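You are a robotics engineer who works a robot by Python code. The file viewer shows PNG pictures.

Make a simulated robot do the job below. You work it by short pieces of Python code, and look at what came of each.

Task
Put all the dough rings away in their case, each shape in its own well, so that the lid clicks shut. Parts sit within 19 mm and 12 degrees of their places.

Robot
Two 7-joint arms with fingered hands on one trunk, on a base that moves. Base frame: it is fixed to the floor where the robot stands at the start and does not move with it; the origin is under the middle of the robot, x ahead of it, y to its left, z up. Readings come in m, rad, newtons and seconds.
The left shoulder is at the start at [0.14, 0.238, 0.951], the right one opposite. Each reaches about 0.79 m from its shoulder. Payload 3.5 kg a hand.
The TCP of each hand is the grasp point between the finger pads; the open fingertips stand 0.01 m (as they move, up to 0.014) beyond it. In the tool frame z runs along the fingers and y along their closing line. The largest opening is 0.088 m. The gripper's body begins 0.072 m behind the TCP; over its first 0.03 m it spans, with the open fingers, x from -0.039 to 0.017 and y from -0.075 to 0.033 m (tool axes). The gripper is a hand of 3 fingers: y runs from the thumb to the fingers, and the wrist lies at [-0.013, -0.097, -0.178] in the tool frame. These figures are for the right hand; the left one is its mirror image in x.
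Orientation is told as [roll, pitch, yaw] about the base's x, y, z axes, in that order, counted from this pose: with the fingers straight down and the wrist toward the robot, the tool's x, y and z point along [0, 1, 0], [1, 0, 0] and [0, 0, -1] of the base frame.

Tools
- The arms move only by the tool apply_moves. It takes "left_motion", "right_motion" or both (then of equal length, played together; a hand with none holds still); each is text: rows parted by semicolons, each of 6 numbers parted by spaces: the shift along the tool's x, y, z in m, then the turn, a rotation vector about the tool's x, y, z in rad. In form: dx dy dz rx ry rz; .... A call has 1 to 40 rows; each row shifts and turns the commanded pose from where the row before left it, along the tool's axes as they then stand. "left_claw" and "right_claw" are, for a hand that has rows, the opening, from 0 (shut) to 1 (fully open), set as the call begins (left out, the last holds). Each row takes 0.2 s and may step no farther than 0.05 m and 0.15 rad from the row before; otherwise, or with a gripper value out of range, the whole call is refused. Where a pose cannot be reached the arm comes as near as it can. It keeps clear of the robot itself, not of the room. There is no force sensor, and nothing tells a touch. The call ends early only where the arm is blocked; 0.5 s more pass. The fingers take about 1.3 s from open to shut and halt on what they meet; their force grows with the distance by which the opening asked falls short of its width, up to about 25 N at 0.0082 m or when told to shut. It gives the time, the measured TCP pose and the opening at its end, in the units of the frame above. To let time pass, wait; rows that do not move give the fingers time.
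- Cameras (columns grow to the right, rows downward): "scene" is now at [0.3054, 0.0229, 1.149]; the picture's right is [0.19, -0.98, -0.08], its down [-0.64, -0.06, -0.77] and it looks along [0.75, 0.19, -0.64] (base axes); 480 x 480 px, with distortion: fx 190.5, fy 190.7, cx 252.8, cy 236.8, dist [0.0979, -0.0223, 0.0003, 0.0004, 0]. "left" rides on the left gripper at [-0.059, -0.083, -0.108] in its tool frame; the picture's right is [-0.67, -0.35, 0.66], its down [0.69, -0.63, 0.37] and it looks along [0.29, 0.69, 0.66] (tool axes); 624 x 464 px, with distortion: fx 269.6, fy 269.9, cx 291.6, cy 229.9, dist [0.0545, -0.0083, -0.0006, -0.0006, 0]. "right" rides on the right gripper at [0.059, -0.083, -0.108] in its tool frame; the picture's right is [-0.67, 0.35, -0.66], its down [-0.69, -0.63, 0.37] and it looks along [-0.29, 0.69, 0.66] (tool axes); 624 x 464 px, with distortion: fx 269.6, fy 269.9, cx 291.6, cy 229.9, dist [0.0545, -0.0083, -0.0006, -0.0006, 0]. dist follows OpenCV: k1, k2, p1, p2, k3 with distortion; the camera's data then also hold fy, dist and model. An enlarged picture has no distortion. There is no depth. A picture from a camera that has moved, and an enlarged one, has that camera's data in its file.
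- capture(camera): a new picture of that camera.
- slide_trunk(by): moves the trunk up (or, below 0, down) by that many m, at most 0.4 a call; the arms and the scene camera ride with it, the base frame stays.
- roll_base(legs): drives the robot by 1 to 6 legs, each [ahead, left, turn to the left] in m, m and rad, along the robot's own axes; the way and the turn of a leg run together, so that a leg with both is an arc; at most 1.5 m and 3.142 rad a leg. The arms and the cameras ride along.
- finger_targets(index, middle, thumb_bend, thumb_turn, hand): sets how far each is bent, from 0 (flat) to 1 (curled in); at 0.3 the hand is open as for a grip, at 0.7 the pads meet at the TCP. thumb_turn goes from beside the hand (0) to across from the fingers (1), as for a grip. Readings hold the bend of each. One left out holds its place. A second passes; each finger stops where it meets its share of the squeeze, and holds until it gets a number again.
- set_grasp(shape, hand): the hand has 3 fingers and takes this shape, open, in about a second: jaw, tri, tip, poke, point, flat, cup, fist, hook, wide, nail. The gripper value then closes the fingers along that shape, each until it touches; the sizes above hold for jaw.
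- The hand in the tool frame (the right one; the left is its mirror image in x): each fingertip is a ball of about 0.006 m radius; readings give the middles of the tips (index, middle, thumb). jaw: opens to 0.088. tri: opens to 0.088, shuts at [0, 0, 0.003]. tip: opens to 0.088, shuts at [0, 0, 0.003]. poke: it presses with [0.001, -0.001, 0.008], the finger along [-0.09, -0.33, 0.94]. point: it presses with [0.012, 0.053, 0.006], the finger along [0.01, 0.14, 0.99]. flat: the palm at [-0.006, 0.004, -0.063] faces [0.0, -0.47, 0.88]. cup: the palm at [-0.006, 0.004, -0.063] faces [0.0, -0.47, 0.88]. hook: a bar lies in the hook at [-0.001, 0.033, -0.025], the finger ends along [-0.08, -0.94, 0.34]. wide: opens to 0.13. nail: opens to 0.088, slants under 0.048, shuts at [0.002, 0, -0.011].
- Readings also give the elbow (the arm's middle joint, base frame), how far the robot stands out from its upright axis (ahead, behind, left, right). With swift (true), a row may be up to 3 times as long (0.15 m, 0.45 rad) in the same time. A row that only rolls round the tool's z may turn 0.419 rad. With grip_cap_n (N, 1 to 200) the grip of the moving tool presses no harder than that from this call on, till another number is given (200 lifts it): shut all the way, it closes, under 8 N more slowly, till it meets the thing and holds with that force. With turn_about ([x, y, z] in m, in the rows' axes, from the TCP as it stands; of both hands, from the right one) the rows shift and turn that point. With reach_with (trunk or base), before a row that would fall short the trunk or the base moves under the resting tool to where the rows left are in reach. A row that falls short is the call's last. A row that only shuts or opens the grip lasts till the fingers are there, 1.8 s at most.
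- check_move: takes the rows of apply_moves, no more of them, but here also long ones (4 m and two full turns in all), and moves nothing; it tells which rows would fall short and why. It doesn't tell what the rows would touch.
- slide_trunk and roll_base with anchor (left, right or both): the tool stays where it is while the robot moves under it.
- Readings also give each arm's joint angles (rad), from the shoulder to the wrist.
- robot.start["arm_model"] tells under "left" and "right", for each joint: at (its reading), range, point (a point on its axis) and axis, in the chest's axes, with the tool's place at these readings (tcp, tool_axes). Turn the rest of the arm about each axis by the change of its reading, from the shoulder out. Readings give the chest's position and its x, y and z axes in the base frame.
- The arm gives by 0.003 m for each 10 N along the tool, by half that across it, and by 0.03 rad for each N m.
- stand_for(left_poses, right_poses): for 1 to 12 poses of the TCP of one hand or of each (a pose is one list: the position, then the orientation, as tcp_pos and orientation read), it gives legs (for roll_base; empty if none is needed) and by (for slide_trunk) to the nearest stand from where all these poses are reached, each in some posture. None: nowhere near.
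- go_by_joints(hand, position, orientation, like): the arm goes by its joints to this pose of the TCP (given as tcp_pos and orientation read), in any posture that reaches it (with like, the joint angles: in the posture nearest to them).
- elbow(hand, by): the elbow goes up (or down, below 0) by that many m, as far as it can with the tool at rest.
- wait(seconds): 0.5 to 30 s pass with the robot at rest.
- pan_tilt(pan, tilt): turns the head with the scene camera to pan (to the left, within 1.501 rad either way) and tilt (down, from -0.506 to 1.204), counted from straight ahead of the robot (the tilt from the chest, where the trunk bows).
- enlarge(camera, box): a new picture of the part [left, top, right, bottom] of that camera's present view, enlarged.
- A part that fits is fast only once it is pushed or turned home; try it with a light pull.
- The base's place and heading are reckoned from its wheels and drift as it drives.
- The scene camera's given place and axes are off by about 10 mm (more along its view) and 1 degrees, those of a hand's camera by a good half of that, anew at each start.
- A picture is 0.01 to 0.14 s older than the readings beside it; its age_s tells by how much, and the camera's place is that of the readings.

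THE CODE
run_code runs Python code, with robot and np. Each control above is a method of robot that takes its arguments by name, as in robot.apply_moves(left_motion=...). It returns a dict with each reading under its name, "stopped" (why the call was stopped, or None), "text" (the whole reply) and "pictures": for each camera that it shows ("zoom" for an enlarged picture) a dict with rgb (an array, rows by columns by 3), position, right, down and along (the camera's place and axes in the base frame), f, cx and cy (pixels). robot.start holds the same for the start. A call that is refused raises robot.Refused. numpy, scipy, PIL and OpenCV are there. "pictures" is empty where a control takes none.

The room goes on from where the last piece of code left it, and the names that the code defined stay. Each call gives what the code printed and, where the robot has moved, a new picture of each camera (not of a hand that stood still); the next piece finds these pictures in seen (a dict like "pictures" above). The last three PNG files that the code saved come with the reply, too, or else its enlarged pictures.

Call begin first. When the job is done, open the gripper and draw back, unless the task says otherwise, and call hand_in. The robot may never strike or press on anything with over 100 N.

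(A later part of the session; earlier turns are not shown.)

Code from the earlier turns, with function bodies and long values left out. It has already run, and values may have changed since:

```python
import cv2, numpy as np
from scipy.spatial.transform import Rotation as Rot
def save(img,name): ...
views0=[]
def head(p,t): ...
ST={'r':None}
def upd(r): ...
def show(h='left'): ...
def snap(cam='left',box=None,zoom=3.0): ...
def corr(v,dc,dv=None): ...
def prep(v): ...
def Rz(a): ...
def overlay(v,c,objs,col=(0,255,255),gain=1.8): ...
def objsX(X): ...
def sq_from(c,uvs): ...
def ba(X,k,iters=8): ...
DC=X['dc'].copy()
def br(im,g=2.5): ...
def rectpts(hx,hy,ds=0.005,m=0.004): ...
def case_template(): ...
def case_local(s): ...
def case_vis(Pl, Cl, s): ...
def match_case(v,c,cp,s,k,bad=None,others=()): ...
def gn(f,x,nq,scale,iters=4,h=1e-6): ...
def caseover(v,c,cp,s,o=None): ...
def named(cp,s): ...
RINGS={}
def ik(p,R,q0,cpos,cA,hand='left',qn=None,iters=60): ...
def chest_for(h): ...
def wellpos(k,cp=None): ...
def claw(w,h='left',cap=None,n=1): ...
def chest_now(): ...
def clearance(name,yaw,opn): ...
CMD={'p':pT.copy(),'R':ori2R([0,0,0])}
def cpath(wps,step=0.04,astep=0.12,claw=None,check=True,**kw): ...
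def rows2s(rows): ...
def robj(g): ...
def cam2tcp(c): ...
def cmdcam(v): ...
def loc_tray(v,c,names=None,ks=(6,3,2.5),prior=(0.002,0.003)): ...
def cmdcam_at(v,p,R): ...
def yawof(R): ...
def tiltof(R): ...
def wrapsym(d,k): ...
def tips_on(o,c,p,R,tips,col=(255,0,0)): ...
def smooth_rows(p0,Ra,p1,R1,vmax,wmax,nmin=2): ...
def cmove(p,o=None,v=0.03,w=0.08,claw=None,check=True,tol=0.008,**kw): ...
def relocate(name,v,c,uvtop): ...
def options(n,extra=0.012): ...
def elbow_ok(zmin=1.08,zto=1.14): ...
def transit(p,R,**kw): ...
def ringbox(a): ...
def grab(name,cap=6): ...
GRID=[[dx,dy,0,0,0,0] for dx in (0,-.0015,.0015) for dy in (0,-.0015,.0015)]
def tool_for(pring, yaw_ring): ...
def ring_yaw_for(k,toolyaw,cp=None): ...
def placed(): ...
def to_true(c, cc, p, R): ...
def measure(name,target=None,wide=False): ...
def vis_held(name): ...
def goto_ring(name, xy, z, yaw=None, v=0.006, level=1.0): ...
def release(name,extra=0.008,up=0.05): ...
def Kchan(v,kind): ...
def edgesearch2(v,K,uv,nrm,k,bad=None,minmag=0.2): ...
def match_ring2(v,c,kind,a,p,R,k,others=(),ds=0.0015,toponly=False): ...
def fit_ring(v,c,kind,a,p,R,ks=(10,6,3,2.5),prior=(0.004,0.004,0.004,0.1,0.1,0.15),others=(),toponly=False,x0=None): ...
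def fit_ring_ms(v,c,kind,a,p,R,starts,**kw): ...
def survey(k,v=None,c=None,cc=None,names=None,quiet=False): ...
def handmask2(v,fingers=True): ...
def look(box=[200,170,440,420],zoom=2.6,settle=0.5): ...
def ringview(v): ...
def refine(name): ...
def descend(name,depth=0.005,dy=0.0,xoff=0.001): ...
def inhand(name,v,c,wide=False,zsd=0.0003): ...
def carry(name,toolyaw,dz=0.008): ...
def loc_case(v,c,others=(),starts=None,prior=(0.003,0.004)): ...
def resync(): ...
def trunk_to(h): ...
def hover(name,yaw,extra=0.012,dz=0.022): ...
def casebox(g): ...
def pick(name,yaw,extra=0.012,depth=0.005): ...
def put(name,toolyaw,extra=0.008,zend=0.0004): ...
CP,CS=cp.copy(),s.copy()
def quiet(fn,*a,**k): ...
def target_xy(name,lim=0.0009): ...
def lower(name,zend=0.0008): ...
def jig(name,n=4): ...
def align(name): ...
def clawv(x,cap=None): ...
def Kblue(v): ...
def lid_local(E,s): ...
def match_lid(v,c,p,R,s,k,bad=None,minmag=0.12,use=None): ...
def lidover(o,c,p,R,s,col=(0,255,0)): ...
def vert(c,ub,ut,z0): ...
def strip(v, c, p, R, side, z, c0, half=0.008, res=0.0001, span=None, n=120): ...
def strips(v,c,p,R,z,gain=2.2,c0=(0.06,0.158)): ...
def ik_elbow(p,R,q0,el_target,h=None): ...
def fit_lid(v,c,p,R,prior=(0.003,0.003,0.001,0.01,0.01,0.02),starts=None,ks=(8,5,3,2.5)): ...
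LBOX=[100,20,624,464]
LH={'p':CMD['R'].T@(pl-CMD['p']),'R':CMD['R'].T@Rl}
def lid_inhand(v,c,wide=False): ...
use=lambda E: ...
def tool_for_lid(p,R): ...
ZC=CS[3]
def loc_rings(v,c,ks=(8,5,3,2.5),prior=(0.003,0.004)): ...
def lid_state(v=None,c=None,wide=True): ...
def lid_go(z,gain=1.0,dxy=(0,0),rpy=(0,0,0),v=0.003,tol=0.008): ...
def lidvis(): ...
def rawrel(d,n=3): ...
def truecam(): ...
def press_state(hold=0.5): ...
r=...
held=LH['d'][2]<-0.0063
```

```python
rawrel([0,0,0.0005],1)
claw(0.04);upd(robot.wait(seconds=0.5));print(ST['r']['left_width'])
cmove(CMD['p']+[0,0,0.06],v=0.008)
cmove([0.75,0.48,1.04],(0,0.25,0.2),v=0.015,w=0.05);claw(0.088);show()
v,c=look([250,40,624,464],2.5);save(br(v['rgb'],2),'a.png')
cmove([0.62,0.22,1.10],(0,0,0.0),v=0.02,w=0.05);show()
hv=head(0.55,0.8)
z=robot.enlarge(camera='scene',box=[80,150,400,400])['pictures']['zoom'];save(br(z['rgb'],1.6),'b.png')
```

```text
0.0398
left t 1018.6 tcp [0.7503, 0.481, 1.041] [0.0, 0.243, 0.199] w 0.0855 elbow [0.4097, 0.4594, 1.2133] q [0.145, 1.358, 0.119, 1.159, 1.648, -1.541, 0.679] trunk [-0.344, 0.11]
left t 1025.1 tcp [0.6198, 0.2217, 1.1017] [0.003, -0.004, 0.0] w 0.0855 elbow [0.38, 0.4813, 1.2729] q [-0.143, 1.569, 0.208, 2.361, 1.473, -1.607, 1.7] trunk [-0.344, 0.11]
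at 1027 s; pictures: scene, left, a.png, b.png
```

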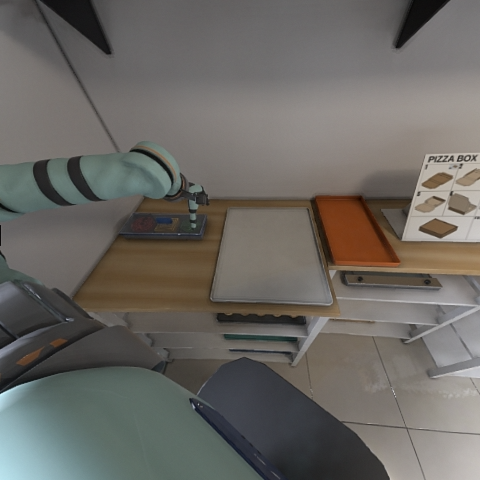

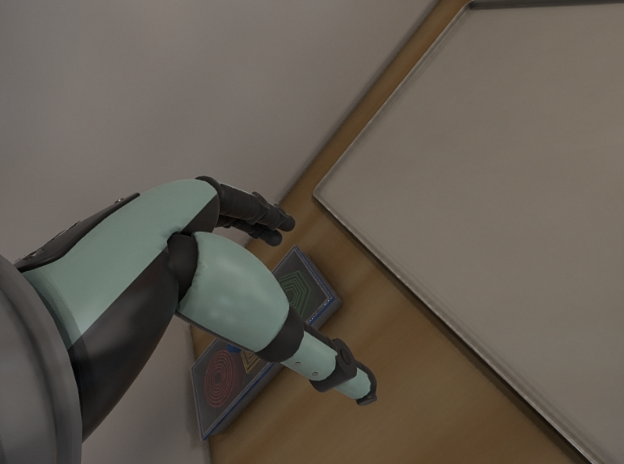

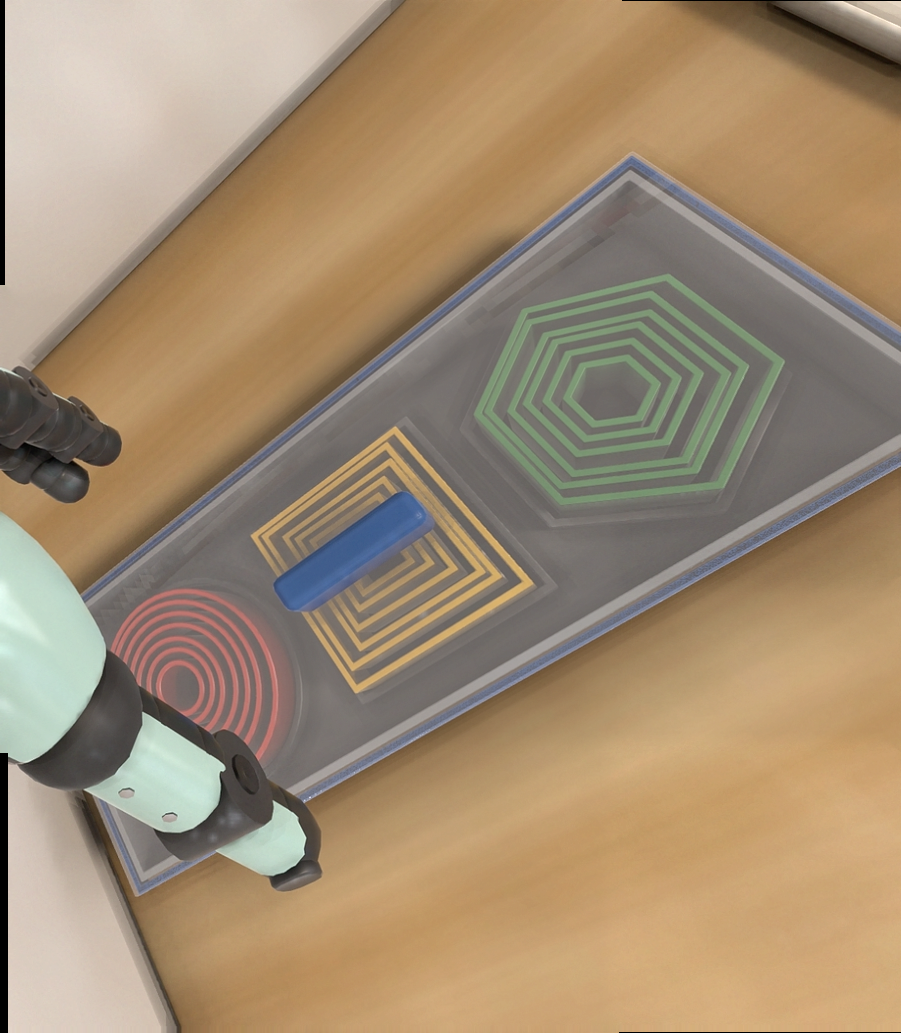

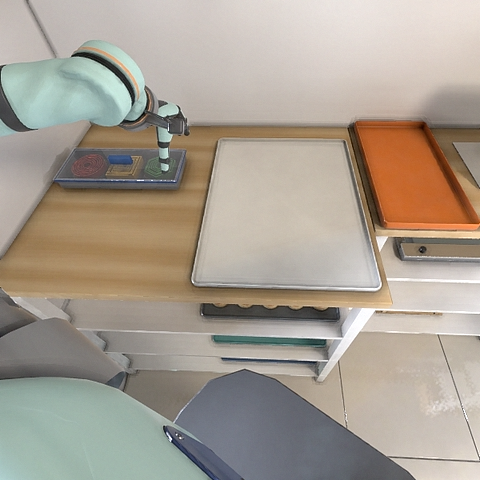

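```python
# case turned about -1.4 deg: start from that
M=Rz(0.026);c0_=dict(c);ctr=np.r_[CP[:2],0];c0_['position']=M@(c['position']-ctr)+ctr
for k in('right','down','along'): c0_[k]=M@c[k]
cc,b=loc_rings(v,c0_);print('cam d',(b[1]*1000).round(1),b[2],b[3])
pl,Rl,inf=fit_lid(v,cc,np.r_[CP[:2],ZC-0.0068],Rz(CP[2]),prior=(0.003,0.003,0.003,0.02,0.02,0.02),ks=(5,3,2.5))
print('lid vs case mm',(Rz(CP[2]).T@(pl-[CP[0],CP[1],ZC])*1000).round(1),np.degrees(Rot.from_matrix(Rz(CP[2]).T@Rl).as_euler('xyz')).round(2),inf['ninl'],inf['n'],inf['sides'])
for n,g in sorted(RINGS.items()):
    p,R,inf=fit_ring_ms(v,cc,g['k'],g['a'],g['p'],g['R'],GRID[:1],ks=(4,2.5),prior=(0.003,0.003,0.0003,0.003,0.003,0.1),toponly=True)
    print(n,((p-wellpos(g['k']))[:2]*1000).round(1),round(np.degrees(wrapsym(yawof(R)-CP[2]-(np.pi/6 if g['k']=='h' else 0),g['k'])),1),round(inf['inl'],2),end=' | ')
save(cv2.resize(br(views0[2]['rgb'][100:200,10:170],2),None,fx=5,fy=5,interpolation=cv2.INTER_CUBIC),'a.png')
```

```text
cam d [ 2.5 -2.2  0.1  5.3  0.7  0.7] 852 973
lid vs case mm [ 0.2  0.1 -7.3] [0.28 0.52 0.23] 436 591 [186, 161, 25, 64]
c0 [-0.9  1.9] 0.0 0.85 | c1 [-0.4  1.7] 0.0 0.8 | c2 [-0.5  2.1] 0.0 0.89 | c3 [-0.1  0.7] 0.0 0.93 | c4 [-0.1  0.5] 0.0 0.93 | c5 [-0.2  0.6] 0.0 0.95 | c6 [-1.3 -1.1] 0.0 0.97 | h0 [-0.   0.4] -1.1 1.0 | h1 [0.5 0.5] -0.0 1.0 | h2 [0.8 0.6] 0.1 1.0 | h3 [-0.9  0.7] 0.1 1.0 | h4 [0.8 1.4] 0.2 1.0 | h5 [-0.4 -0.5] 0.1 1.0 | s0 [0.4 1.6] -0.1 0.35 | s1 [1.2 1.3] -0.5 0.54 | s2 [0.5 0.8] -0.8 0.69 | s3 [-0.3 -0.5] -0.2 0.84 | s4 [0.1 1.5] 0.2 0.9 | s5 [-1.7 -0. ] 0.3 0.82 |
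at 1027 s; pictures: a.png
```

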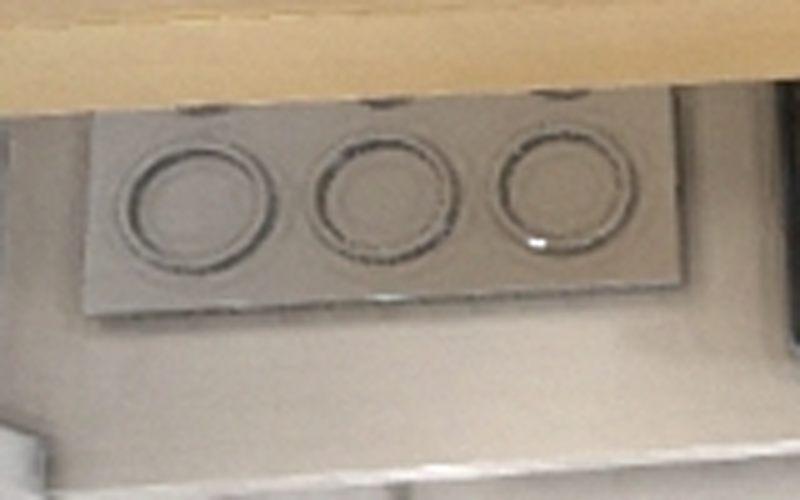

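Request:
hand_in()

```text
Handed in.
```

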